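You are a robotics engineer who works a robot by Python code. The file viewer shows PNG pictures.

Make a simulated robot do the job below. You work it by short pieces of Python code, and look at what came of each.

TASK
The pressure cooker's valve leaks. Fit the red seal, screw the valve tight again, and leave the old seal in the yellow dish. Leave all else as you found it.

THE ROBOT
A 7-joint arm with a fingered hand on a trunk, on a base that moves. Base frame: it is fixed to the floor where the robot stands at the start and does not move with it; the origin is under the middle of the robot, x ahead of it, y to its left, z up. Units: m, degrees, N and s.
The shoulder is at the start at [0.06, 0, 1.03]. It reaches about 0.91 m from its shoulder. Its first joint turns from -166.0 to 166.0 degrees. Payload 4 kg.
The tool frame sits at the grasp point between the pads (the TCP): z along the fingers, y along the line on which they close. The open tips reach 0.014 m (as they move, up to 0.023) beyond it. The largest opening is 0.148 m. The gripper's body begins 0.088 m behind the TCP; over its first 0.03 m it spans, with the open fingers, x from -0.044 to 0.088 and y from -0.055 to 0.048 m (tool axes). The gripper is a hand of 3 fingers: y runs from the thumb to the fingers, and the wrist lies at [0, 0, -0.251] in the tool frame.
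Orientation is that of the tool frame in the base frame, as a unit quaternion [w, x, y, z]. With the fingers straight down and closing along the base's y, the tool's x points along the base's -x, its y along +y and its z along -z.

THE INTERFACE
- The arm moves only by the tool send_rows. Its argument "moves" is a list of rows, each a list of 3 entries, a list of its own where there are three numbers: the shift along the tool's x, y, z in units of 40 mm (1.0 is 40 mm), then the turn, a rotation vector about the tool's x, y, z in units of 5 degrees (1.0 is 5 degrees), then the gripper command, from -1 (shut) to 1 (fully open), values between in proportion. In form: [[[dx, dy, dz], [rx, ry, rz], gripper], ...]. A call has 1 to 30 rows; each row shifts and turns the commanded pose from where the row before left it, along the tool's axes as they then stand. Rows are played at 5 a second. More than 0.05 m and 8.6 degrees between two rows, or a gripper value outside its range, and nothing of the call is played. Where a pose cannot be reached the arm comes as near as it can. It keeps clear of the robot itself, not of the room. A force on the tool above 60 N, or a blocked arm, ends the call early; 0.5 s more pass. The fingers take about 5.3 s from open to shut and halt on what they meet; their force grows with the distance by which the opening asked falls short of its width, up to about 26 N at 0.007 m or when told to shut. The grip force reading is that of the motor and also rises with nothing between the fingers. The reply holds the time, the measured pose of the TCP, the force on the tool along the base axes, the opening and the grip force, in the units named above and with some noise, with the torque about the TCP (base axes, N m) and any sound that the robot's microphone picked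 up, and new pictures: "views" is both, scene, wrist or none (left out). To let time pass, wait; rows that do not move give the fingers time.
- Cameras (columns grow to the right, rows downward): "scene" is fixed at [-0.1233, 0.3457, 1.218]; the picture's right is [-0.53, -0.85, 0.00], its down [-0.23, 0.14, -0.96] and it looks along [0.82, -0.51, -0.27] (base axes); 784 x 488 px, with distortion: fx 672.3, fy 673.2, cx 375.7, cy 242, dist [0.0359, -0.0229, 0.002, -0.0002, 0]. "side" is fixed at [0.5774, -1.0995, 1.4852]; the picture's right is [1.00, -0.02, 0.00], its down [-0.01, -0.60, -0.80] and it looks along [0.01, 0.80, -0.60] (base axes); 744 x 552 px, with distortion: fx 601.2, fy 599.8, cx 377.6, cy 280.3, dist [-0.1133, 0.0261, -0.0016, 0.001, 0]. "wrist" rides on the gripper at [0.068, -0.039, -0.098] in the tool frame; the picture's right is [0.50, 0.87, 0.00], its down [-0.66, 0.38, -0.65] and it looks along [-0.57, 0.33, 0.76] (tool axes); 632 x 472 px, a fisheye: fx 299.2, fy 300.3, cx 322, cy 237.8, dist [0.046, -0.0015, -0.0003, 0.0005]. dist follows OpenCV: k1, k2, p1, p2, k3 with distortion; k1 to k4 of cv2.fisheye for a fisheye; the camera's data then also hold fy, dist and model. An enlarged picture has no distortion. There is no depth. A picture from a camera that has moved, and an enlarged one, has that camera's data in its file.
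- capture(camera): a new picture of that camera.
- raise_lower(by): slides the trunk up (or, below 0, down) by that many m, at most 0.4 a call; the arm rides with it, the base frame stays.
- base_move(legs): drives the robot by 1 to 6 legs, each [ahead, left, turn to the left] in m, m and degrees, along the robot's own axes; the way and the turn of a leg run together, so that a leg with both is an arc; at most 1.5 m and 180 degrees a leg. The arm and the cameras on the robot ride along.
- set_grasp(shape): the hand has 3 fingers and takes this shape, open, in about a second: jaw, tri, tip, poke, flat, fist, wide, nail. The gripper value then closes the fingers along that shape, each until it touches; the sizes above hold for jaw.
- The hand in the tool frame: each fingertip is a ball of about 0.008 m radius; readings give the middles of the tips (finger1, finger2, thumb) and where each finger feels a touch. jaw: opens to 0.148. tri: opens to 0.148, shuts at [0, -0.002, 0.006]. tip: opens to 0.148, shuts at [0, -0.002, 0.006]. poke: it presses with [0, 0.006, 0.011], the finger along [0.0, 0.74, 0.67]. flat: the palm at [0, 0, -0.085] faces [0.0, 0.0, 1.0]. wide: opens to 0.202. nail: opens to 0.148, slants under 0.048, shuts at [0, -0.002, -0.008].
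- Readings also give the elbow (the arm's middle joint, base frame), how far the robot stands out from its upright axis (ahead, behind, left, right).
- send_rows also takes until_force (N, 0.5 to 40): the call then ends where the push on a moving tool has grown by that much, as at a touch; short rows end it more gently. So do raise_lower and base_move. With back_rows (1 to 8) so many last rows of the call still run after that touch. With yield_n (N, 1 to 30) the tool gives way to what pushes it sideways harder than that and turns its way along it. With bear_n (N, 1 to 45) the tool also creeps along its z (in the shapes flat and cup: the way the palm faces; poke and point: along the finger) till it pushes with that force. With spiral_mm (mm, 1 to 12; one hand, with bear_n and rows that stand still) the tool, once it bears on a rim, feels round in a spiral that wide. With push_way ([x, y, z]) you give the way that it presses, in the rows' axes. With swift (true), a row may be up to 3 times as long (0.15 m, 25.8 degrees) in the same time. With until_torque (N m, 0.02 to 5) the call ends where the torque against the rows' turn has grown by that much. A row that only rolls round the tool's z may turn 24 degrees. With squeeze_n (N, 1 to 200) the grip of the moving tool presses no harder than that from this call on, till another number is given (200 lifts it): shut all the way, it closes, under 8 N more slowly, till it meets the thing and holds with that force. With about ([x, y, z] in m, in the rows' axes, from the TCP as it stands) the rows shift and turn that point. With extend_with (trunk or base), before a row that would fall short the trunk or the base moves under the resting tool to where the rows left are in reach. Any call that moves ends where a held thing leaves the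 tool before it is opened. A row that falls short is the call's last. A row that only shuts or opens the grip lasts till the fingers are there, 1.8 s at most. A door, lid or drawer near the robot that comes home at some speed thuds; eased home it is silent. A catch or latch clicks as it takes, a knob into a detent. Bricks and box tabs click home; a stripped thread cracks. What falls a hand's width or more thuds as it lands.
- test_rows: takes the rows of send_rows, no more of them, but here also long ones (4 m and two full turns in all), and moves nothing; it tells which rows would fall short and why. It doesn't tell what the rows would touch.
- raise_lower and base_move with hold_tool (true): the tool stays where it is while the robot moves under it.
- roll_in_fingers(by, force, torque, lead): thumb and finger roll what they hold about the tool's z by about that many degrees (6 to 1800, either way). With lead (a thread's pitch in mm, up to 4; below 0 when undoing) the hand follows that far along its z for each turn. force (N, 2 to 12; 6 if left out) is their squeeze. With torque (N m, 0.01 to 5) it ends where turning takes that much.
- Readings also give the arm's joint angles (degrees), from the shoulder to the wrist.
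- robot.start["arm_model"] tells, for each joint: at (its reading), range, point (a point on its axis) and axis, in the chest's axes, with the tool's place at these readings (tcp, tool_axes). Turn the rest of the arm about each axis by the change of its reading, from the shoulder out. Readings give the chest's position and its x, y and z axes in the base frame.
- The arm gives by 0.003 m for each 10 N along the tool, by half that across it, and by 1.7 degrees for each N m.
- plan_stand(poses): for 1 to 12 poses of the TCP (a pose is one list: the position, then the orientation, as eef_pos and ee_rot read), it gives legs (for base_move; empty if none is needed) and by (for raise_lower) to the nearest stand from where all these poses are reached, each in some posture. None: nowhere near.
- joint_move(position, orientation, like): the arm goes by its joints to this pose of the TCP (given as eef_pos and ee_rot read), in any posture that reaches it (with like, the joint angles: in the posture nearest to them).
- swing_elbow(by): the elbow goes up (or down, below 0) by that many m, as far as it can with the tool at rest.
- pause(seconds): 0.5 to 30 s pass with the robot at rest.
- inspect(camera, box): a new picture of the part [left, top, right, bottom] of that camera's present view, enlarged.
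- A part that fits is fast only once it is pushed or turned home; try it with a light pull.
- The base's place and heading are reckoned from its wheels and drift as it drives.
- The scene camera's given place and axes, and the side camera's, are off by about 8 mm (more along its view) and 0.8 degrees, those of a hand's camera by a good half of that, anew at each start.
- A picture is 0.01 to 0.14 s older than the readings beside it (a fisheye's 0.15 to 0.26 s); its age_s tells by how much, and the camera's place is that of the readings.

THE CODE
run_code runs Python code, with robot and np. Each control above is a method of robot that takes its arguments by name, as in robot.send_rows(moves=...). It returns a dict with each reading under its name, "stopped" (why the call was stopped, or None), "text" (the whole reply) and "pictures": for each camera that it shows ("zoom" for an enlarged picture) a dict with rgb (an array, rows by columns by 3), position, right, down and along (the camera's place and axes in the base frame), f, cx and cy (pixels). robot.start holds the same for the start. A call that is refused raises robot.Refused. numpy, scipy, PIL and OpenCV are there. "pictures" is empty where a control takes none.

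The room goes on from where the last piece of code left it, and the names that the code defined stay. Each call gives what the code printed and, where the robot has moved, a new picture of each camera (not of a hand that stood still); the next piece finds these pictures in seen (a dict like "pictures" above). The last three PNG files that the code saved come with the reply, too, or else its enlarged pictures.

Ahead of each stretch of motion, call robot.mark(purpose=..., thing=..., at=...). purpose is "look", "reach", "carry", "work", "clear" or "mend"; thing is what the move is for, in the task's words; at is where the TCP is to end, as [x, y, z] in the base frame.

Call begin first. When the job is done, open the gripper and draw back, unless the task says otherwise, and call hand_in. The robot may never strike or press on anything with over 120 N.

Request:
begin()

```text
The code runs in /workdir/runs/start0.
time_s: 0.0
eef_pos: [0.2546, -0.2237, 1.0842]
ee_rot: [0.0, -0.001, 1.0, 0.0]
contact_force: [1.0, 0.7, 0.8]
ft_torque: [-0.02, -0.01, -0.03]
gripper_width: 0.148
grip_force: 0.1
shape: jaw
fingertips: [[0.0708, 0.0412, 0.0053], [-0.0711, 0.0405, 0.0054], [-0.0004, -0.0819, 0.0061]]
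joint angles: [21.3, -11.9, -23.3, 113.0, -4.8, 78.0, -133.1]
elbow: [0.0223, -0.0002, 1.3653]
trunk travel left (down, up): [-0.465, 0.125]
robot x, y, heading: [0.0008, -0.0008, -0.1]
stands out: [0.338, 0.328, 0.319, 0.315]
chest position: [-0.0004, 0.0002, 1.0308]
chest axes: [[1.0, 0.0, 0.0], [0.0, 1.0, 0.0], [0.0, 0.0, 1.0]]
at 0 s; pictures: scene, wrist, side
```

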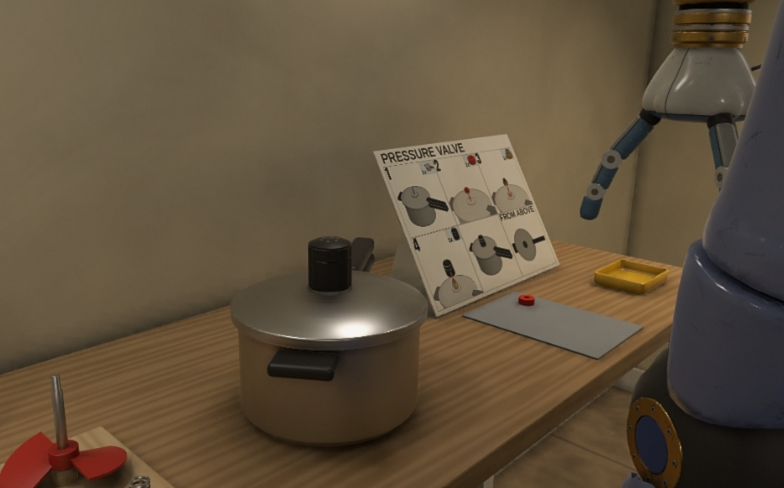

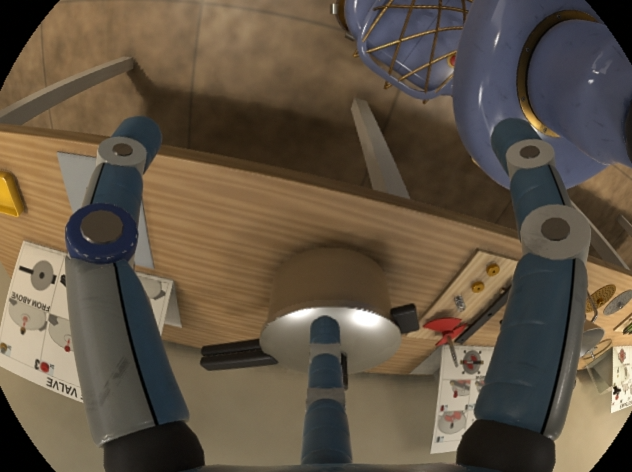

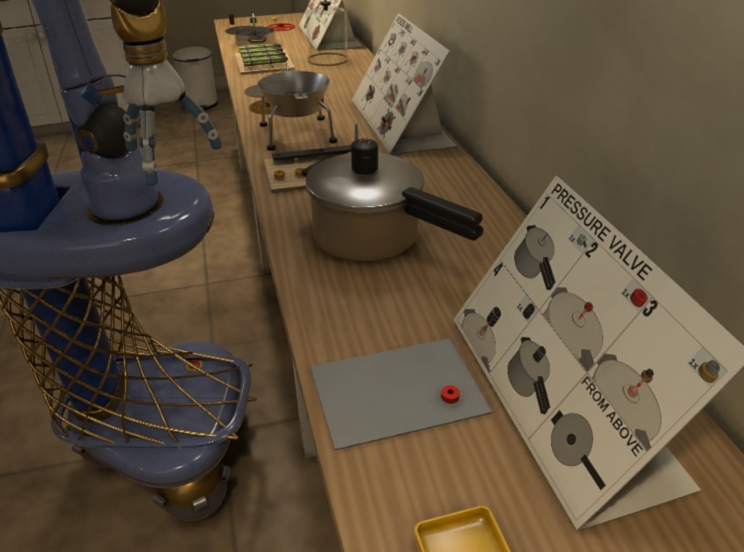

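```python
from PIL import Image
import cv2
print(robot.start.keys())
print(robot.start['arm_model'])
for k,v in robot.start['pictures'].items():
    print(k,{a:b for a,b in v.items() if a!='rgb'})
def Z(cam,box,name=None):
    r=robot.inspect(camera=cam,box=box)
    p=r['pictures']['zoom']
    if name: Image.fromarray(p['rgb']).save(name)
    return p
z1=Z('side',[450,170,744,530],'a.png')
z2=Z('scene',[365,125,570,325],'b.png')
z3=Z('scene',[280,220,390,310],'c.png')
print({a:b for a,b in z1.items() if a!='rgb'}, z1['rgb'].shape)
```

```text
dict_keys(['stopped', 'text', 'time_s', 'eef_pos', 'ee_rot', 'contact_force', 'ft_torque', 'gripper_width', 'grip_force', 'shape', 'fingertips', 'joint angles', 'elbow', 'trunk travel left (down, up)', 'robot x, y, heading', 'stands out', 'chest position', 'chest axes', 'pictures', 'arm_model'])
{'at': [21.31, -11.88, -23.27, 112.95, -4.77, 78.03, -133.14], 'range': [[-164.0, 164.0], [-84.0, 118.0], [-147.0, 147.0], [2.0, 147.0], [-164.0, 164.0], [-115.0, 115.0], [-172.0, 172.0]], 'point': [[0.06, 0.0, -0.1617], [0.06, 0.0, 0.0002], [0.0407, 0.0075, 0.099], [0.0208, -0.0002, 0.3365], [0.0981, -0.0768, 0.3506], [0.2551, -0.2239, 0.305], [0.255, -0.2239, 0.235]], 'axis': [[0.0, 0.0, -1.0], [0.3635, 0.9316, 0.0], [-0.1918, 0.0748, 0.9786], [0.6941, 0.7153, 0.0814], [0.7137, -0.669, -0.2074], [0.6839, 0.7296, 0.0], [-0.0001, 0.0001, -1.0]], 'slides': [False, False, False, False, False, False, False], 'tcp': [0.255, -0.2239, 0.0543], 'tool_axes': [[-1.0, 0.0, 0.0001], [0.0, 1.0, 0.0001], [-0.0001, 0.0001, -1.0]]}
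scene {'position': array([-0.1233,  0.3457,  1.218 ]), 'right': array([-0.5334, -0.8459,  0.    ]), 'down': array([-0.225 ,  0.1419, -0.964 ]), 'along': array([ 0.8154, -0.5142, -0.266 ]), 'f': 672.3, 'cx': 375.7, 'cy': 242.0, 'fy': 673.2, 'dist': array([ 0.0359, -0.0229,  0.002 , -0.0002,  0.    ]), 'model': 'radial', 'age_s': 0.05}
wrist {'position': array([ 0.1868, -0.2632,  1.1818]), 'right': array([-0.4998,  0.8661,  0.001 ]), 'down': array([0.6564, 0.378 , 0.6529]), 'along': array([ 0.5651,  0.3269, -0.7574]), 'f': 299.2, 'cx': 322.0, 'cy': 237.8, 'fy': 300.3, 'dist': array([ 0.046 , -0.0015, -0.0003,  0.0005]), 'model': 'fisheye', 'age_s': 0.215}
side {'position': array([ 0.5774, -1.0995,  1.4852]), 'right': array([ 0.9999, -0.0161,  0.    ]), 'down': array([-0.0096, -0.6003, -0.7997]), 'along': array([ 0.0129,  0.7996, -0.6004]), 'f': 601.2, 'cx': 377.6, 'cy': 280.3, 'fy': 599.8, 'dist': array([-0.1133,  0.0261, -0.0016,  0.001 ,  0.    ]), 'model': 'radial', 'age_s': 0.046}
{'position': array([ 0.5774, -1.0995,  1.4852]), 'right': array([ 0.9999, -0.0161,  0.    ]), 'down': array([-0.0096, -0.6003, -0.7997]), 'along': array([ 0.0129,  0.7996, -0.6004]), 'f': 868.1, 'cx': 155.5, 'cy': 166.1, 'age_s': 0.046} (552, 744, 3)
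at 0 s; pictures: a.png, b.png, c.png
```

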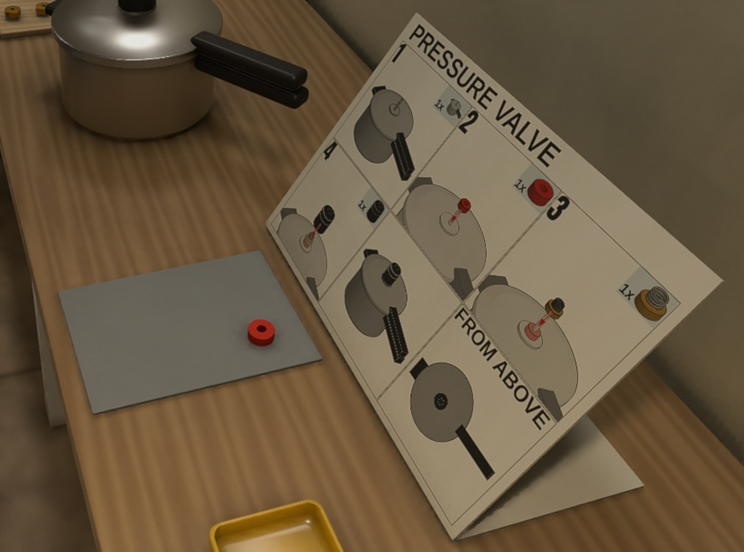

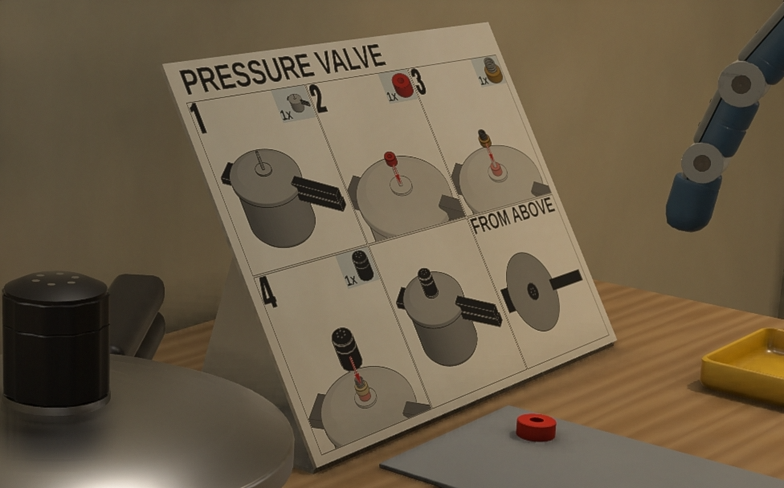

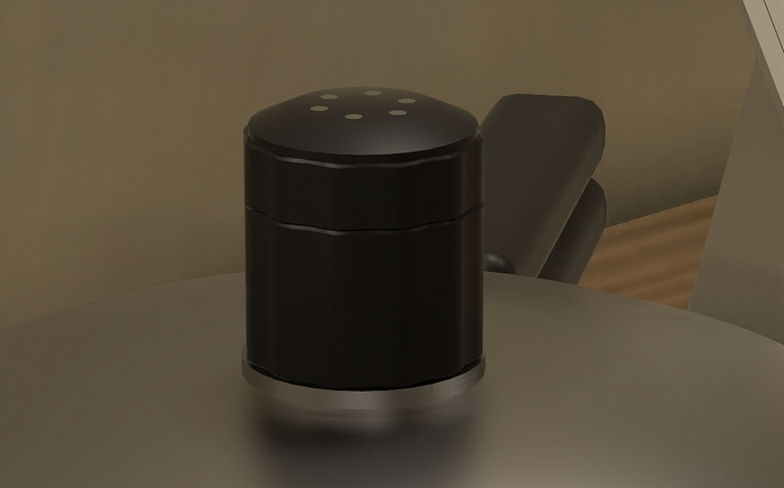

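```python
z1=Z('side',[590,345,730,440],'a.png')
z2=Z('side',[540,270,665,365],'b.png')
z3=Z('scene',[420,225,500,315],'c.png')
```

```text
at 0 s; pictures: a.png, b.png, c.png
```

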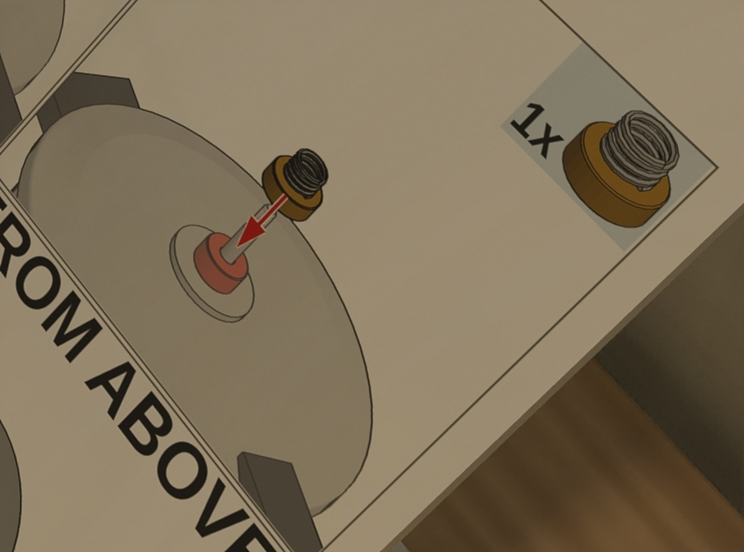

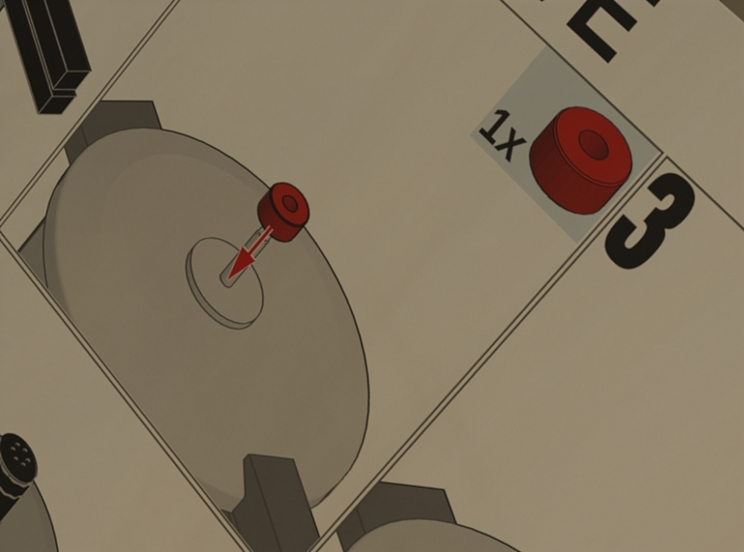

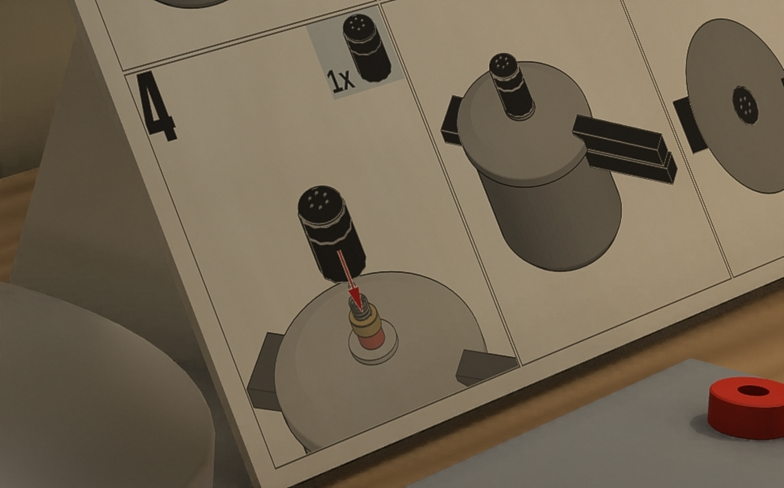

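```python
z1=Z('scene',[390,145,530,230],'a.png')
z2=Z('side',[320,115,420,205],'b.png')
z3=Z('side',[400,355,500,430],'c.png')
```

```text
at 0 s; pictures: a.png, b.png, c.png
```

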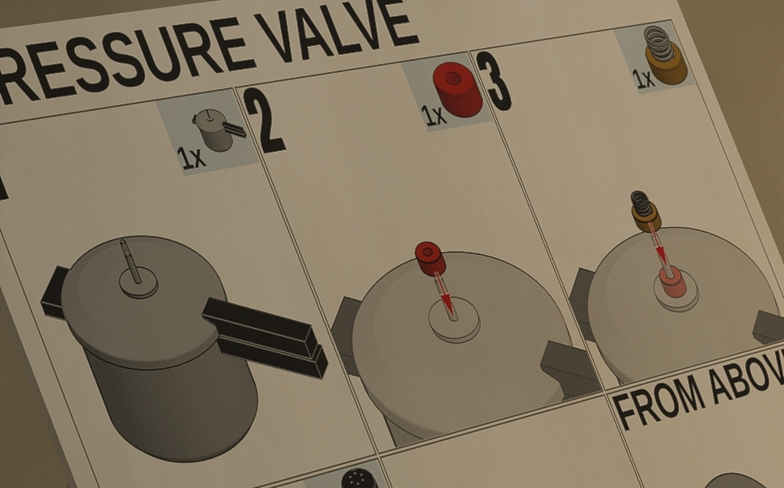

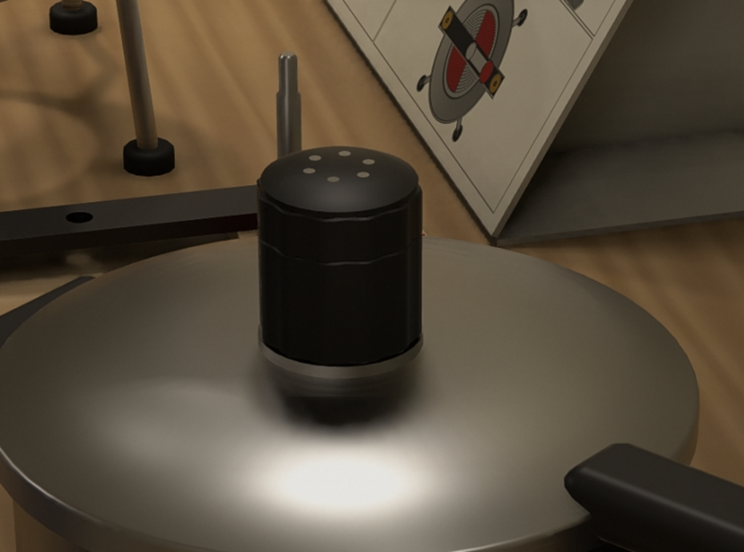

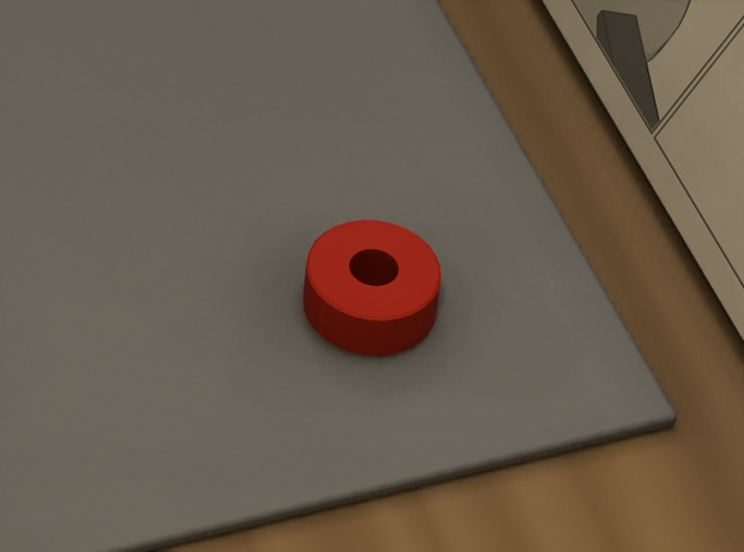

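```python
from scipy.spatial.transform import Rotation as R
from scipy.optimize import least_squares
np.set_printoptions(precision=4,suppress=True,linewidth=160)
def ray(p,u,v):
    K=np.array([[p['f'],0,p['cx']],[0,p.get('fy',p['f']),p['cy']],[0,0,1.]])
    pt=np.array([[[u,v]]],float)
    if p.get('model')=='fisheye': x,y=cv2.fisheye.undistortPoints(pt,K,np.array(p['dist'],float))[0,0]
    elif p.get('model')=='radial': x,y=cv2.undistortPoints(pt,K,np.array(p['dist'],float))[0,0]
    else: x,y=(u-p['cx'])/p['f'],(v-p['cy'])/p.get('fy',p['f'])
    d=x*np.array(p['right'])+y*np.array(p['down'])+np.array(p['along'])
    return np.array(p['position'],float),d/np.linalg.norm(d)
def proj(p,X):
    X=np.atleast_2d(np.array(X,float))
    M=np.array([p['right'],p['down'],p['along']])
    c=(X-p['position'])@M.T
    K=np.array([[p['f'],0,p['cx']],[0,p.get('fy',p['f']),p['cy']],[0,0,1.]])
    if p.get('model')=='fisheye': o=cv2.fisheye.projectPoints(c[None],np.zeros(3),np.zeros(3),K,np.array(p['dist'],float))[0][0]
    elif p.get('model')=='radial': o=cv2.projectPoints(c,np.zeros(3),np.zeros(3),K,np.array(p['dist'],float))[0][:,0]
    else: o=c[:,:2]/c[:,2:]*[K[0,0],K[1,1]]+[p['cx'],p['cy']]
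    return o
def tri(*rs):
    A=np.zeros((3,3));b=np.zeros(3)
    for o,d in rs:
        P=np.eye(3)-np.outer(d,d);A+=P;b+=P@o
    X=np.linalg.solve(A,b)
    return X,[round(float(np.linalg.norm(np.cross(X-o,d))),4) for o,d in rs]
def onz(r,z):
    o,d=r; return o+d*(z-o[2])/d[2]
P0=robot.start['pictures']
capS=Z('scene',[280,220,390,310]); capD=z2; sealD=z3
print('cap top',tri(ray(capS,363,103),ray(capD,339,165)))
print('cap base',tri(ray(capS,364,358),ray(capD,341,331)))
sealS=Z('scene',[490,275,570,325],'a.png')
for n,(a,b) in dict(m1=((463,316),(451,340)),m2=((598,357),(312,367)),m3=((642,327),(334,447)),m4=((516,292),(491,411)),seal=((527,297),(450,392)),card1=((374,151),(556,177)),card3=((436,317),(455,321)),card4=((559,266),(578,528))).items():
    print(n,tri(ray(P0['scene'],*a),ray(P0['side'],*b)))
dS=Z('scene',[580,245,690,305],'b.png')
dD=Z('side',[400,480,530,552],'c.png')
```

```text
cap top (array([ 0.5685, -0.0236,  1.0081]), [0.0024, 0.0024])
cap base (array([ 0.568 , -0.0218,  0.9492]), [0.0029, 0.0029])
m1 (array([ 0.7107, -0.3531,  0.7925]), [0.0044, 0.0044])
m2 (array([ 0.4784, -0.4145,  0.7935]), [0.0055, 0.0055])
m3 (array([ 0.5202, -0.571 ,  0.791 ]), [0.0049, 0.0049])
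m4 (array([ 0.7517, -0.5131,  0.7938]), [0.0056, 0.0056])
seal (array([ 0.6933, -0.4841,  0.8067]), [0.0045, 0.0045])
card1 (array([ 0.8661, -0.2741,  1.0607]), [0.0012, 0.0012])
card3 (array([ 0.7237, -0.3062,  0.7954]), [0.0033, 0.0033])
card4 (array([ 0.8303, -0.7094,  0.7921]), [0.0073, 0.0073])
at 0 s; pictures: a.png, b.png, c.png
```

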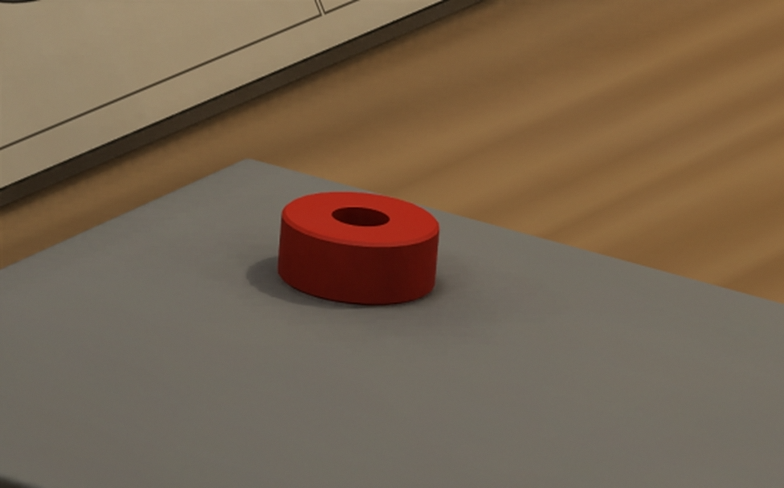

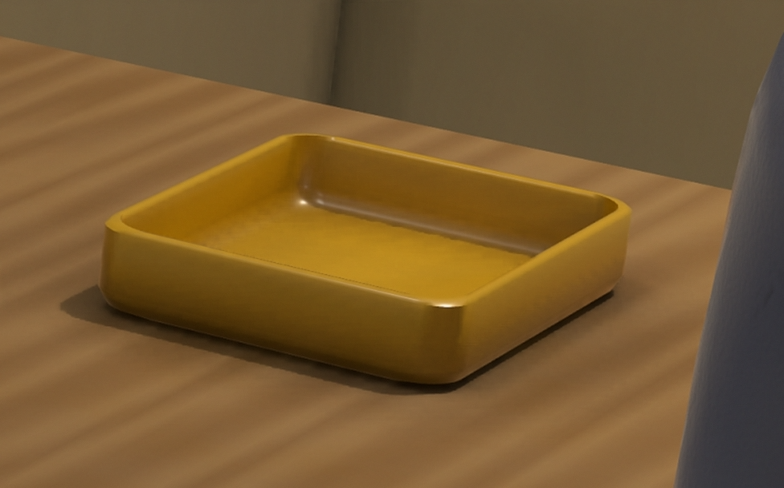

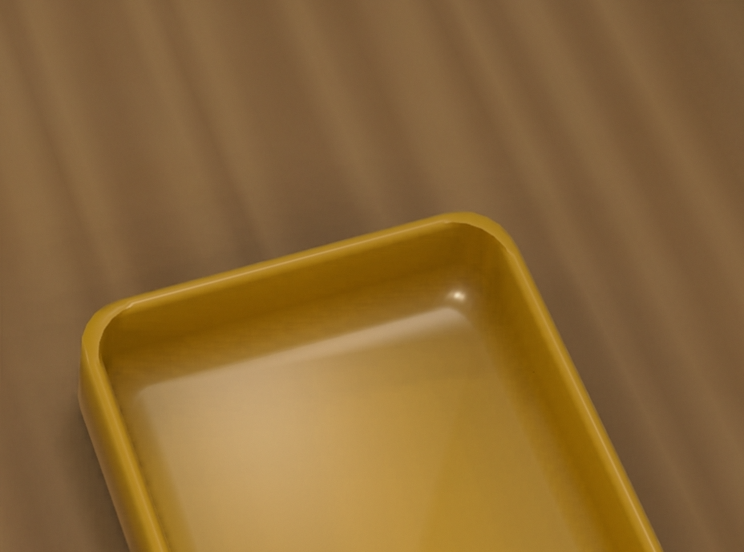

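```python
print('dish c1',tri(ray(dS,110,222),ray(dD,490,218)))
print('dish c2',tri(ray(dS,447,305),ray(dD,92,318)))
for uv in [(110,222),(447,305),(628,205),(300,135)]: print(onz(ray(dS,*uv),0.816))
print('edge side',[onz(ray(P0['side'],*uv),0.79) for uv in [(343,552),(290,350),(262,225),(215,22)]])
print('edge scene',[onz(ray(P0['scene'],*uv),0.79) for uv in [(445,488),(668,333)]])
print('edge wrist',[onz(ray(P0['wrist'],*uv),0.79) for uv in [(10,133),(200,163),(400,208),(510,242)]])
print('legs',onz(ray(P0['wrist'],360,102),0),onz(ray(P0['wrist'],133,63),0),onz(ray(P0['side'],310,455),0))
print('seal',tri(ray(sealS,360.5,216.5),ray(sealD,374,267.5)))
print('cap dia',238/capS['f']*((np.array([0.568,-0.023,0.98])-capS['position'])@capS['along']),163/capD['f']*((np.array([0.568,-0.023,0.98])-capD['position'])@capD['along']))
s=np.array([0.693,-0.484,0.806]);k=((s-sealD['position'])@sealD['along'])/sealD['f'];print('seal dia',135*k,49*k)
def Rq(q): return R.from_quat([q[1],q[2],q[3],q[0]])
def qR(r): x,y,z,w=r.as_quat(); return [float(w),float(x),float(y),float(z)]
def down(yaw): return R.from_euler('z',yaw,degrees=True)*R.from_matrix(np.diag([-1.,1,-1]))
st=robot.start
tips=np.array(st['eef_pos'])+Rq(st['ee_rot']).apply(np.array(st['fingertips']))
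for c in P0: print(c,proj(P0[c],tips))
poses=[[0.568,-0.023,1.08]+qR(down(0)),[0.568,-0.023,0.955]+qR(down(0)),[0.693,-0.484,0.80]+qR(down(0)),[0.67,-0.72,0.82]+qR(down(0))]
print(robot.plan_stand(poses=poses)['text'])
print(robot.plan_stand(poses=poses[:3])['text'])
hD=Z('side',[100,60,240,200],'a.png'); hS=Z('scene',[560,90,760,230],'b.png'); hW=Z('wrist',[240,230,420,400],'c.png')
```

```text
dish c1 (array([ 0.7158, -0.6861,  0.8135]), [0.006, 0.006])
dish c2 (array([ 0.6254, -0.7074,  0.8117]), [0.0066, 0.0066])
[ 0.7005 -0.6756  0.816 ]
[ 0.608  -0.6935  0.816 ]
[ 0.6355 -0.8067  0.816 ]
[ 0.7262 -0.7856  0.816 ]
edge side [array([ 0.5411, -0.7267,  0.79  ]), array([ 0.4425, -0.3662,  0.79  ]), array([0.3403, 0.0342, 0.79  ]), array([-0.1602,  1.9191,  0.79  ])]
edge scene [array([ 0.3486, -0.0361,  0.79  ]), array([ 0.4779, -0.5866,  0.79  ])]
edge wrist [array([ 0.5462, -0.721 ,  0.79  ]), array([ 0.4425, -0.3272,  0.79  ]), array([ 0.3606, -0.016 ,  0.79  ]), array([0.3025, 0.2345, 0.79  ])]
legs [0.3853 0.0252 0.    ] [ 0.6426 -0.8855  0.    ] [0.393  0.0092 0.    ]
seal (array([ 0.694 , -0.4837,  0.8065]), [0.0049, 0.0049])
cap dia 0.053165349549993156 0.052354409851265216
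seal dia 0.028231326775854864 0.010246926014939914
scene [[718.7413 230.2644]
 [583.2999 200.2704]
 [722.996  199.804 ]]
wrist [[501.3951 139.8054]
 [321.8824 324.7012]
 [144.1036 140.0701]]
side [[131.3529 146.6481]
 [215.3692 144.8522]
 [151.9934 180.6912]]
legs: [[0.225, -0.375, 0.0]]
by: 0.1
legs: [[0.15, -0.225, 0.0]]
by: 0.0
at 0 s; pictures: scene, wrist, side, a.png, b.png, c.png
```

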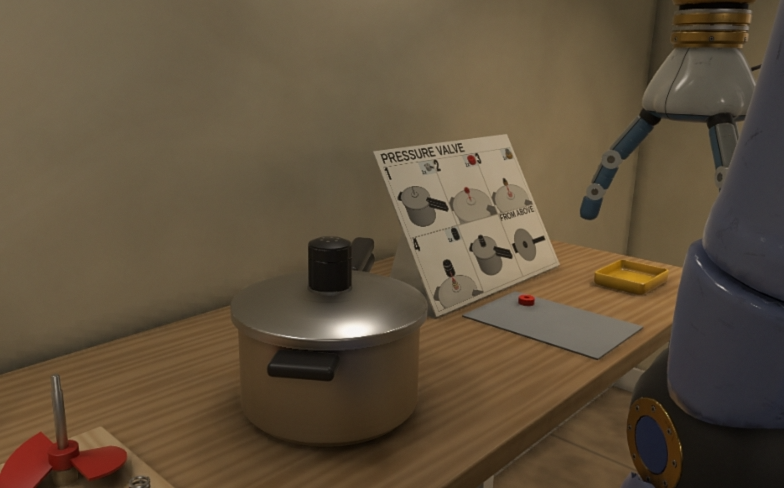

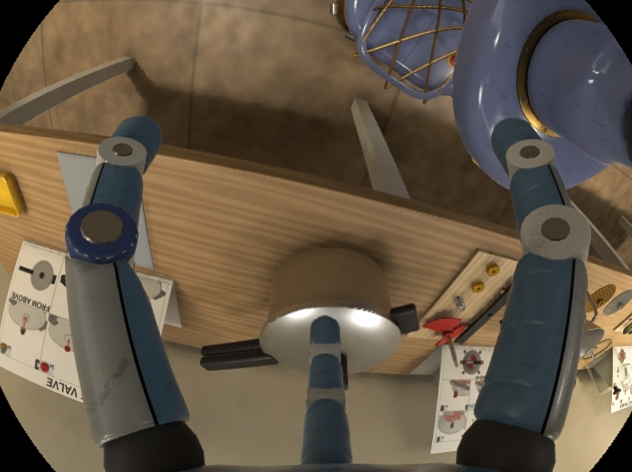

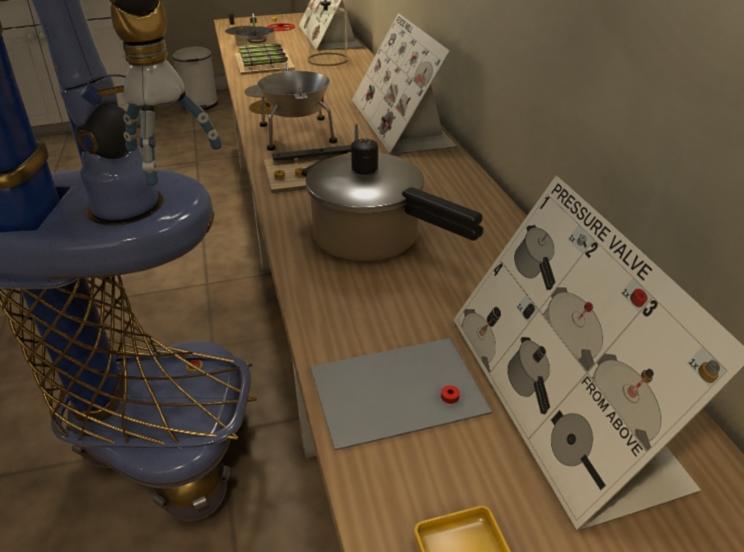

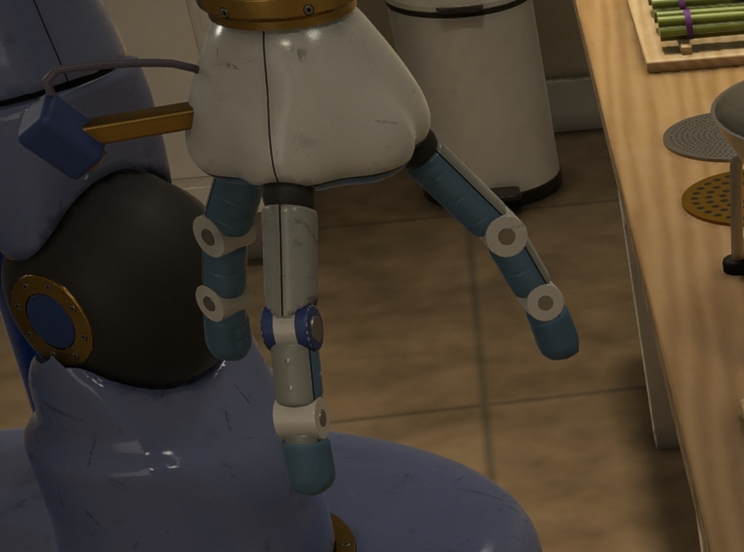

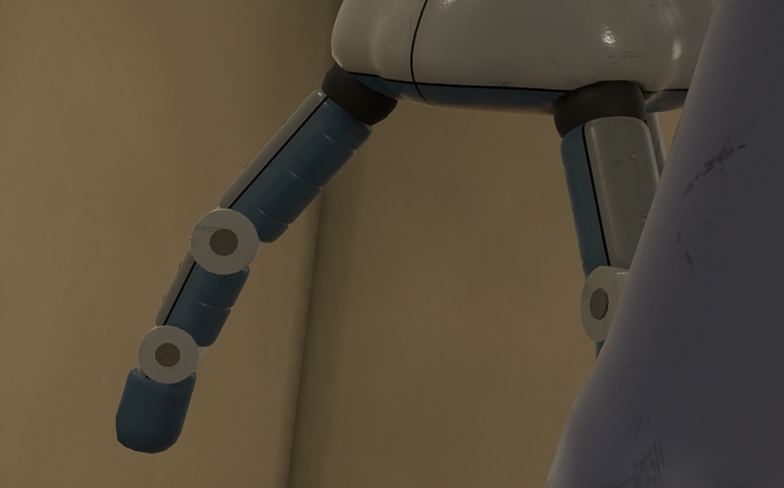

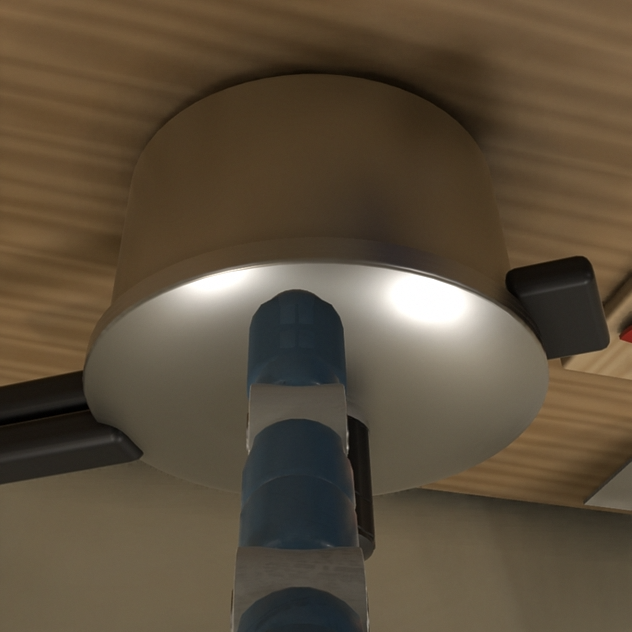

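```python
print('platform front',[onz(ray(P0['side'],213,218),z) for z in (0.72,0.76,0.8)],[onz(ray(P0['wrist'],470,160),z) for z in (0.72,0.76,0.8)])
def rows_to(p0,r0,wps,g,step=0.045,ang=8.0):
    rows=[];p=np.array(p0,float);r=r0
    for (p1,r1) in wps:
        p1=np.array(p1,float);rv=(r.inv()*r1).as_rotvec()
        n=max(1,int(np.ceil(max(np.linalg.norm(p1-p)/step,np.degrees(np.linalg.norm(rv))/ang))))
        d=(p1-p)/n
        for i in range(n):
            rows.append([list(map(float,r.inv().apply(d)/0.04)),list(map(float,np.degrees(rv/n)/5)),float(g)])
            r=r*R.from_rotvec(rv/n)
        p=p1
    return rows
B=np.array([0.16,-0.39,0]);TH=18
Rb=R.from_euler('z',TH,degrees=True)
def eq(p,yaw): return (Rb.inv().apply(np.array(p)-B),down(yaw-TH))
V=[0.568,-0.023]
w=[eq([0.52,-0.28,1.09],-90),eq(V+[1.08],-195),eq(V+[0.985],-195),eq(V+[0.985],-45),eq(V+[0.985],115),eq(V+[1.09],115),eq(V+[1.09],-45),eq(V+[0.955],-45),eq(V+[1.05],-45),eq([0.6,-0.42,1.0],-45),eq([0.55,-0.44,0.80],-45),eq([0.693,-0.484,0.80],-45),eq([0.68,-0.745,0.81],-45)]
rows=rows_to(st['eef_pos'],Rq(st['ee_rot']),w[:6],1,step=1,ang=170)
print(robot.test_rows(moves=rows)['text'])
rows=rows_to(st['eef_pos'],Rq(st['ee_rot']),w[6:],1,step=1,ang=170)
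print(robot.test_rows(moves=rows)['text'])
```

```text
platform front [array([0.1883, 0.1846, 0.72  ]), array([0.2087, 0.1175, 0.76  ]), array([0.229 , 0.0503, 0.8   ])] [array([0.2388, 0.0749, 0.72  ]), array([0.2343, 0.0456, 0.76  ]), array([0.2298, 0.0164, 0.8   ])]
every row is in reach
fingertips at the last pose, as now bent (base frame): [[0.471, 0.147, 1.084], [0.454, 0.288, 1.084], [0.584, 0.232, 1.084]]
every row is in reach
fingertips at the last pose, as now bent (base frame): [[0.389, -0.417, 0.804], [0.453, -0.543, 0.804], [0.312, -0.536, 0.804]]
at 0 s; pictures: scene, wrist, side
```

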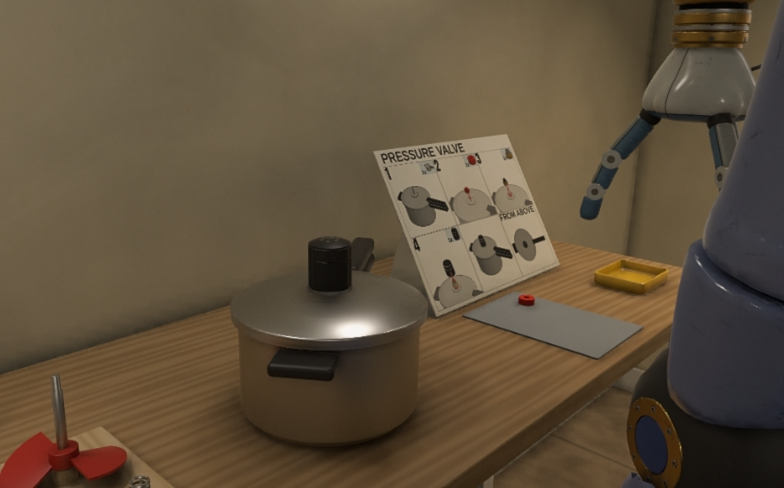

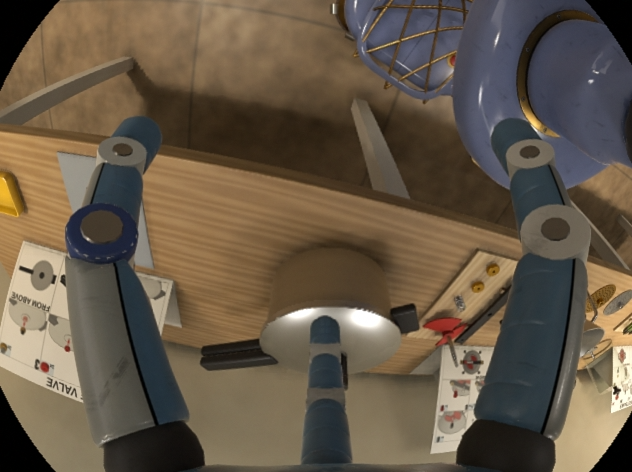

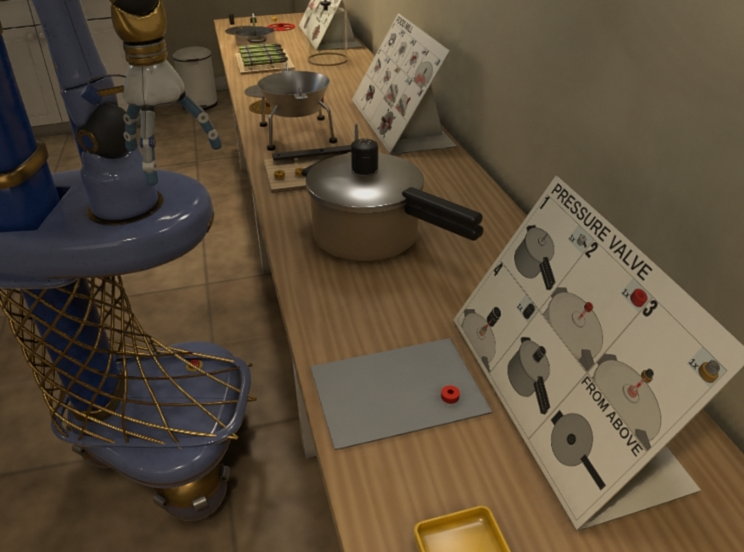

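```python
B=np.array([0.15,-0.39]);th=np.radians(18)
Vm=np.array([[np.sin(th),-(1-np.cos(th))],[1-np.cos(th),np.sin(th)]])/th
leg=np.linalg.solve(Vm,B);print(leg)
robot.mark(purpose='reach',thing="the pressure cooker's valve cap",at=[0.568,-0.023,0.988])
S=robot.base_move(legs=[[float(leg[0]),float(leg[1]),18]])
print(S['text'])
for k,v in S['pictures'].items(): print(k,{a:b for a,b in v.items() if a!='rgb'})
```

```text
[ 0.0875 -0.4103]
time_s: 3.0
eef_pos: [0.4643, -0.5344, 1.084]
ee_rot: [0.0, -0.158, 0.987, 0.0]
contact_force: [1.1, -0.1, -0.4]
ft_torque: [0.0, 0.03, 0.0]
gripper_width: 0.148
grip_force: 0.0
shape: jaw
fingertips: [[0.0708, 0.0412, 0.0053], [-0.0711, 0.0405, 0.0054], [-0.0004, -0.0819, 0.0061]]
joint angles: [21.3, -11.9, -23.3, 113.0, -4.8, 78.0, -133.1]
elbow: [0.173, -0.3951, 1.3683]
trunk travel left (down, up): [-0.465, 0.125]
robot x, y, heading: [0.1523, -0.4008, 18.0]
stands out: [0.338, 0.326, 0.325, 0.319]
chest position: [0.1513, -0.4023, 1.0303]
chest axes: [[0.9499, 0.3124, 0.0], [-0.3124, 0.9499, 0.0001], [0.0, -0.0001, 1.0]]
scene {'position': array([-0.1233,  0.3457,  1.218 ]), 'right': array([-0.5334, -0.8459,  0.    ]), 'down': array([-0.225 ,  0.1419, -0.964 ]), 'along': array([ 0.8154, -0.5142, -0.266 ]), 'f': 672.3, 'cx': 375.7, 'cy': 242.0, 'fy': 673.2, 'dist': array([ 0.0359, -0.0229,  0.002 , -0.0002,  0.    ]), 'model': 'radial', 'age_s': 0.036}
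at 3 s; pictures: scene, wrist, side
```

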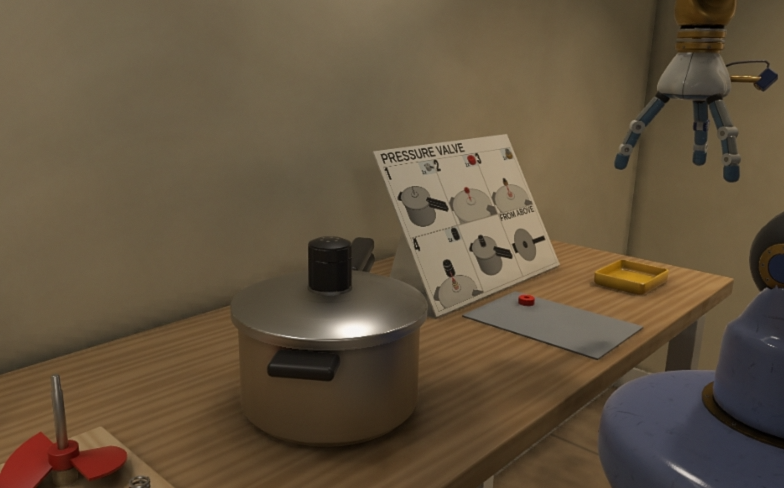

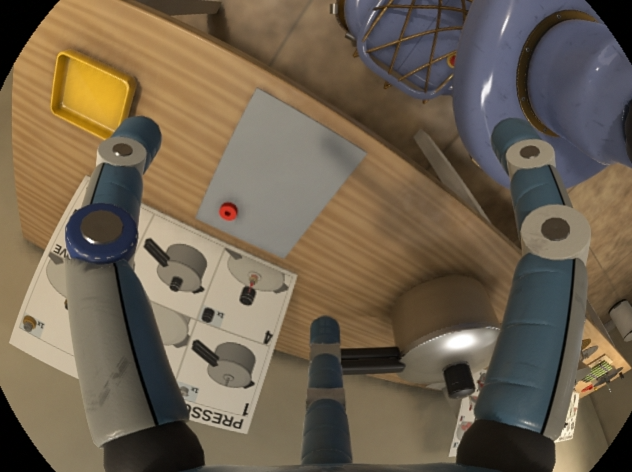

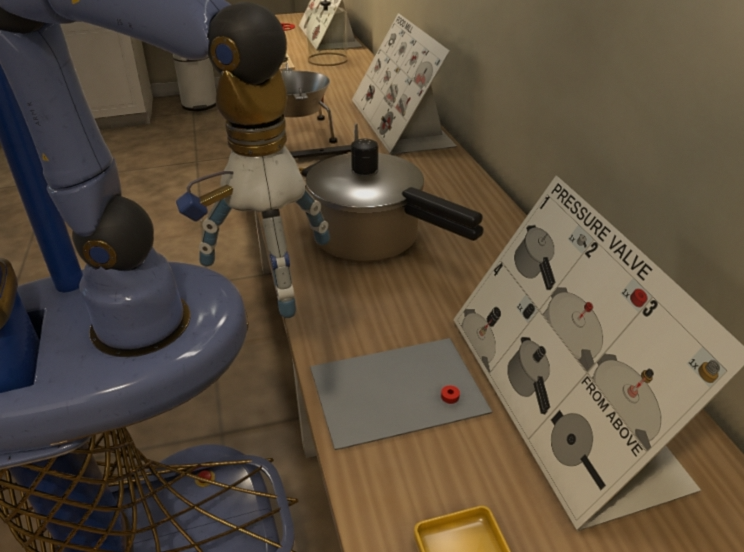

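```python
S1=S;P1=dict(seen)
def tipsW(S): return np.array(S['eef_pos'])+Rq(S['ee_rot']).apply(np.array(S['fingertips']))
def overlay(p,S,name,extra=None):
    im=np.ascontiguousarray(p['rgb'].copy())
    for t in tipsW(S):
        u=proj(p,t)[0];r=0.008*p['f']/((t-p['position'])@p['along'])
        cv2.circle(im,(int(round(u[0])),int(round(u[1]))),int(round(r)),(0,255,0),1)
        print(name,u,r)
    if extra is not None:
        for u in proj(p,extra): cv2.circle(im,(int(round(u[0])),int(round(u[1]))),1,(0,255,255),-1)
    Image.fromarray(im).save(name)
h1D=Z('side',[180,190,350,330]); h1S=Z('scene',[600,100,760,200]); h1W=Z('wrist',[180,70,380,270],'c.png')
overlay(h1D,S,'a.png');overlay(h1S,S,'b.png')
print(repr(S['eef_pos']),repr(S['ee_rot']))
```

```text
a.png [146.8061 281.1329] 26.340457655457136
a.png [600.1226 199.0012] 25.041064529983252
a.png [464.5304 480.1562] 29.414473752877658
b.png [602.8553 316.6474] 29.498482313195787
b.png [ 85.8379 269.4331] 26.865134871673504
b.png [455.5996 249.2587] 25.620656354671645
[0.4643, -0.5344, 1.084] [0.0, -0.158, 0.987, 0.0]
at 3 s; pictures: c.png, a.png, b.png
```

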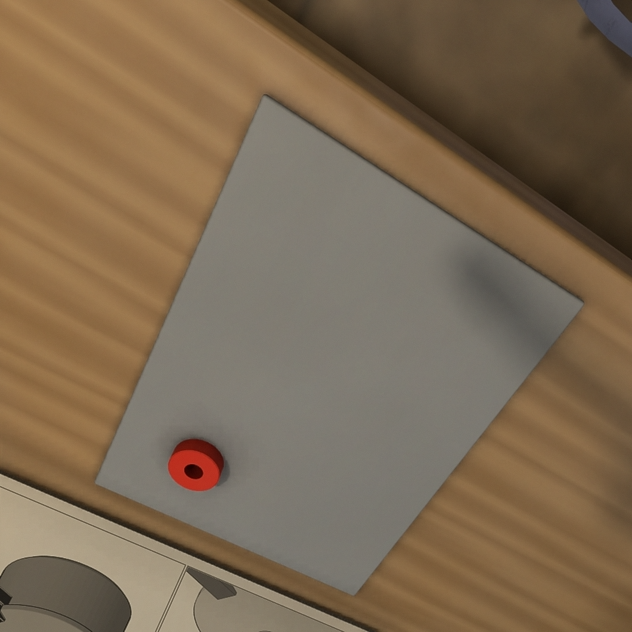

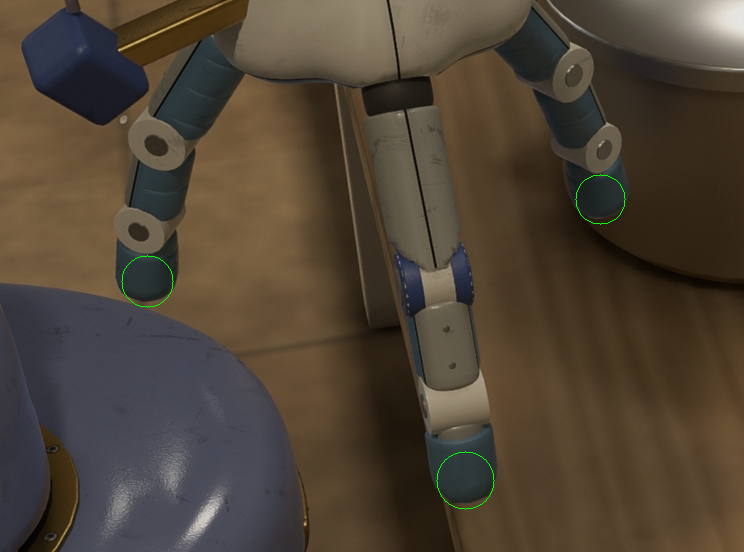

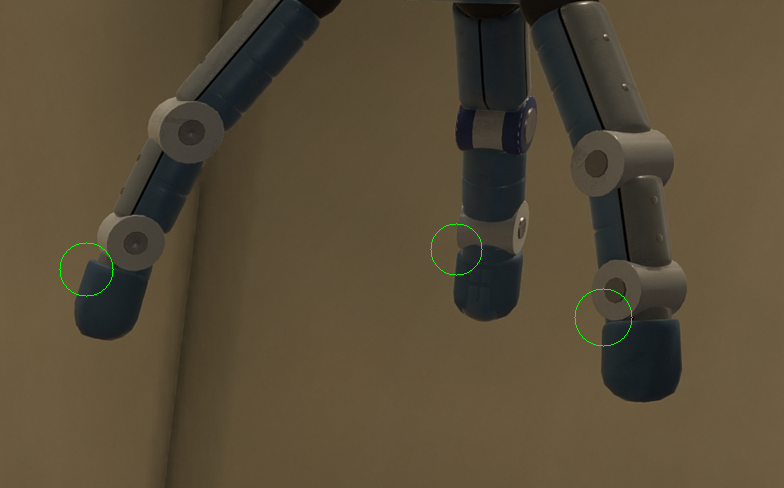

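```python
def tag(p,cam,S=None,pre=False):
    p['cam']=cam;p['pre']=pre
    if cam=='wrist': p['Rt']=Rq(S['ee_rot'])
    return p
for p in (capS,sealS,dS,hS,h1S,P0['scene']): tag(p,'scene')
for p in (capD,sealD,dD,hD,h1D,P0['side']): tag(p,'side')
tag(h1W,'wrist',S1);tag(P1['wrist'],'wrist',S1)
def ZZ(cam,box,name=None):
    r=robot.inspect(camera=cam,box=[int(round(b)) for b in box]);p=r['pictures']['zoom']
    tag(p,cam,S)
    if name: Image.fromarray(p['rgb']).save(name)
    return p
mS=ZZ('scene',[455,280,650,370],'a.png');mD=ZZ('side',[300,325,505,460],'b.png');cW=ZZ('wrist',[415,335,505,425],'c.png')
print({a:b for a,b in cW.items() if a!='rgb'})
```

```text
{'position': array([ 0.4116, -0.593 ,  1.1828]), 'right': array([-0.7455,  0.6666, -0.0002]), 'down': array([0.5048, 0.5646, 0.653 ]), 'along': array([ 0.4353,  0.4867, -0.7574]), 'f': 1366.8, 'cx': -450.2, 'cy': -469.8, 'age_s': 0.201, 'cam': 'wrist', 'pre': False, 'Rt': Rotation.from_matrix(array([[-0.95  , -0.3122,  0.    ],
                            [-0.3122,  0.95  ,  0.    ],
                            [-0.    ,  0.    , -1.    ]]))}
at 3 s; pictures: a.png, b.png, c.png
```

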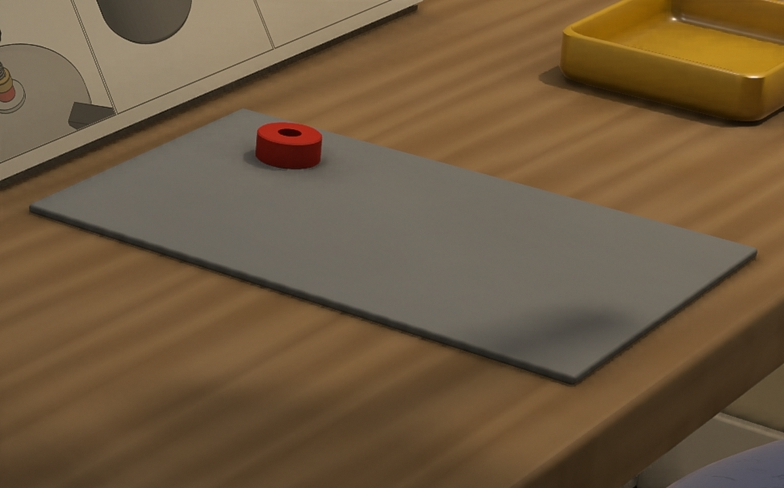

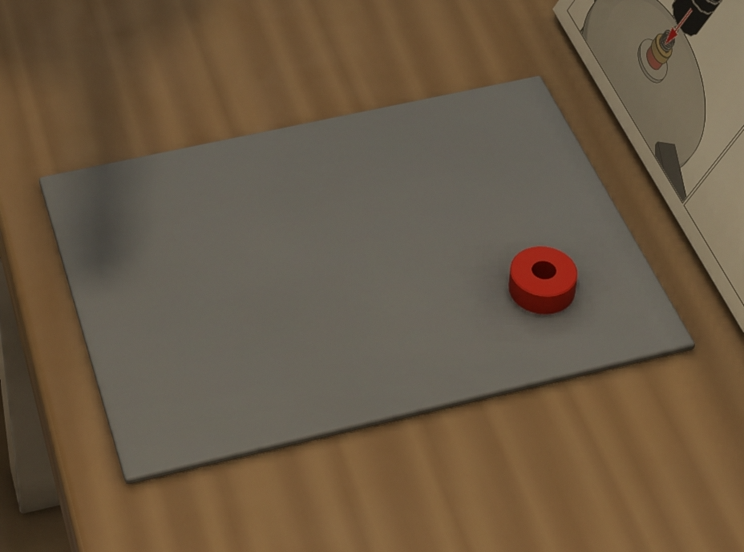

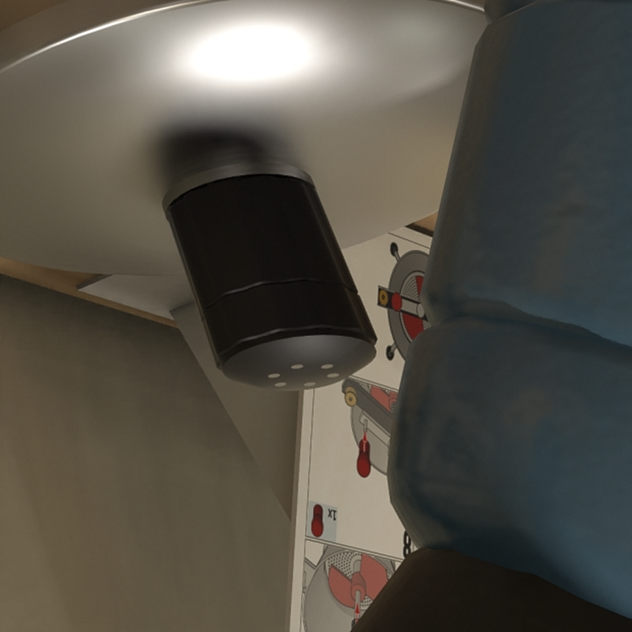

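```python
CAL={'scene':np.zeros(6),'side':np.zeros(6),'wrist':np.zeros(6)}
def cor(p,cal=None):
    c=(cal or CAL)[p['cam']];q={k:v for k,v in p.items()}
    dR=R.from_rotvec(c[:3]);dt=c[3:]
    if p['cam']=='wrist': dR=p['Rt']*dR*p['Rt'].inv();dt=p['Rt'].apply(dt)
    for k in ('right','down','along'): q[k]=dR.apply(np.array(p[k],float))
    q['position']=np.array(p['position'])+dt
    return q
OBS=[] # (picture, landmark name or xyz, uv, sigma in m)
def ob(p,l,uv,s=0.0005): OBS.append((p,l,np.array(uv,float),s))
t1=tipsW(S1)
for t,a,b in zip(t1,[(642,372.5),(107,313),(487,295.5)],[(146,274),(599,192),(463,474)]): ob(h1S,t,a,0.0012);ob(h1D,t,b,0.0012)
for n,a,b,c in [('m1',(30,207),(539.5,76),(355,595)),('m2',(575,377),(40,179),(584,302)),('m3',(757,251.5),(127,480),(265,95)),('m4',(243,109),(694,344),(95,483))]:
    ob(mS,n,a);ob(mD,n,b);ob(h1W,n,c,0.0008)
ob(sealS,'seal',(360.5,216.5));ob(sealD,'seal',(374,267.5));ob(h1W,'seal',(193.5,471),0.0008)
ob(capS,'cap',np.mean([(329,97),(372,93),(406,101),(397,113),(353,116.5),(319,108.5)],0))
ob(capD,'cap',np.mean([(315,158),(344,153.5),(368.5,161.5),(363,174.5),(333,179),(309,170.5)],0))
ob(cW,'cap',np.mean([(274,375.5),(297,366.5),(327,366.5),(333,375.5),(309,384.5),(280,384.5)],0),0.001)
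LM={}
def BA(verbose=True):
    global CAL,LM
    names=sorted({o[1] for o in OBS if isinstance(o[1],str)})
    x0=[CAL[c] for c in ('scene','side','wrist')]+[tri(*[ray(cor(o[0]),*o[2]) for o in OBS if isinstance(o[1],str) and o[1]==n])[0] for n in names]
    def un(x): return dict(zip(('scene','side','wrist'),x[:18].reshape(3,6))),dict(zip(names,x[18:].reshape(-1,3)))
    def f(x):
        cal,lm=un(x);r=[]
        for p,l,uv,s in OBS:
            q=cor(p,cal);X=lm[l] if isinstance(l,str) else l
            o,d=ray(q,*uv);e=(X-o)-d*((X-o)@d)
            r+=list(e/s)
        for c in cal:
            k=0.6 if c=='wrist' else 1
            r+=list(cal[c][:3]/np.radians(0.6*k))+list(cal[c][3:]/(0.007*k))
        for n in ('m2','m3','m4'): r.append((lm[n][2]-lm['m1'][2])/0.0003)
        return np.array(r)
    s=least_squares(f,np.concatenate(x0),x_scale=0.001)
    CAL,LM=un(s.x)
    if verbose:
        for c in CAL: print(c,np.degrees(CAL[c][:3]),CAL[c][3:])
        for n in LM: print(n,LM[n])
        print('res mm',[(o[0]['cam'][:2],o[1] if isinstance(o[1],str) else 't',round(float(np.linalg.norm(s.fun[3*i:3*i+3])*o[3]*1000),1)) for i,o in enumerate(OBS)])
BA()
```

```text
scene [-0.8     0.4297  0.2943] [ 0.0132 -0.0087  0.0033]
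side [ 0.0323 -0.1734  0.0416] [ 0.0005 -0.0072  0.0029]
wrist [ 0.0916 -0.0572 -0.1346] [-0.0032  0.0009  0.0044]
cap [ 0.5708 -0.027   1.0121]
m1 [ 0.7131 -0.3569  0.8022]
m2 [ 0.4829 -0.4222  0.8024]
m3 [ 0.5283 -0.5844  0.8021]
m4 [ 0.7588 -0.5201  0.8024]
seal [ 0.6993 -0.4906  0.8153]
res mm [('sc', 't', 1.2), ('si', 't', 0.9), ('sc', 't', 1.2), ('si', 't', 1.1), ('sc', 't', 0.4), ('si', 't', 0.6), ('sc', 'm1', 0.2), ('si', 'm1', 0.2), ('wr', 'm1', 0.2), ('sc', 'm2', 0.3), ('si', 'm2', 0.2), ('wr', 'm2', 0.4), ('sc', 'm3', 0.4), ('si', 'm3', 0.2), ('wr', 'm3', 0.0), ('sc', 'm4', 0.4), ('si', 'm4', 0.3), ('wr', 'm4', 0.3), ('sc', 'seal', 0.2), ('si', 'seal', 0.2), ('wr', 'seal', 0.2), ('sc', 'cap', 0.0), ('si', 'cap', 0.1), ('wr', 'cap', 0.3)]
at 3 s; pictures: none, as the robot has not moved
```

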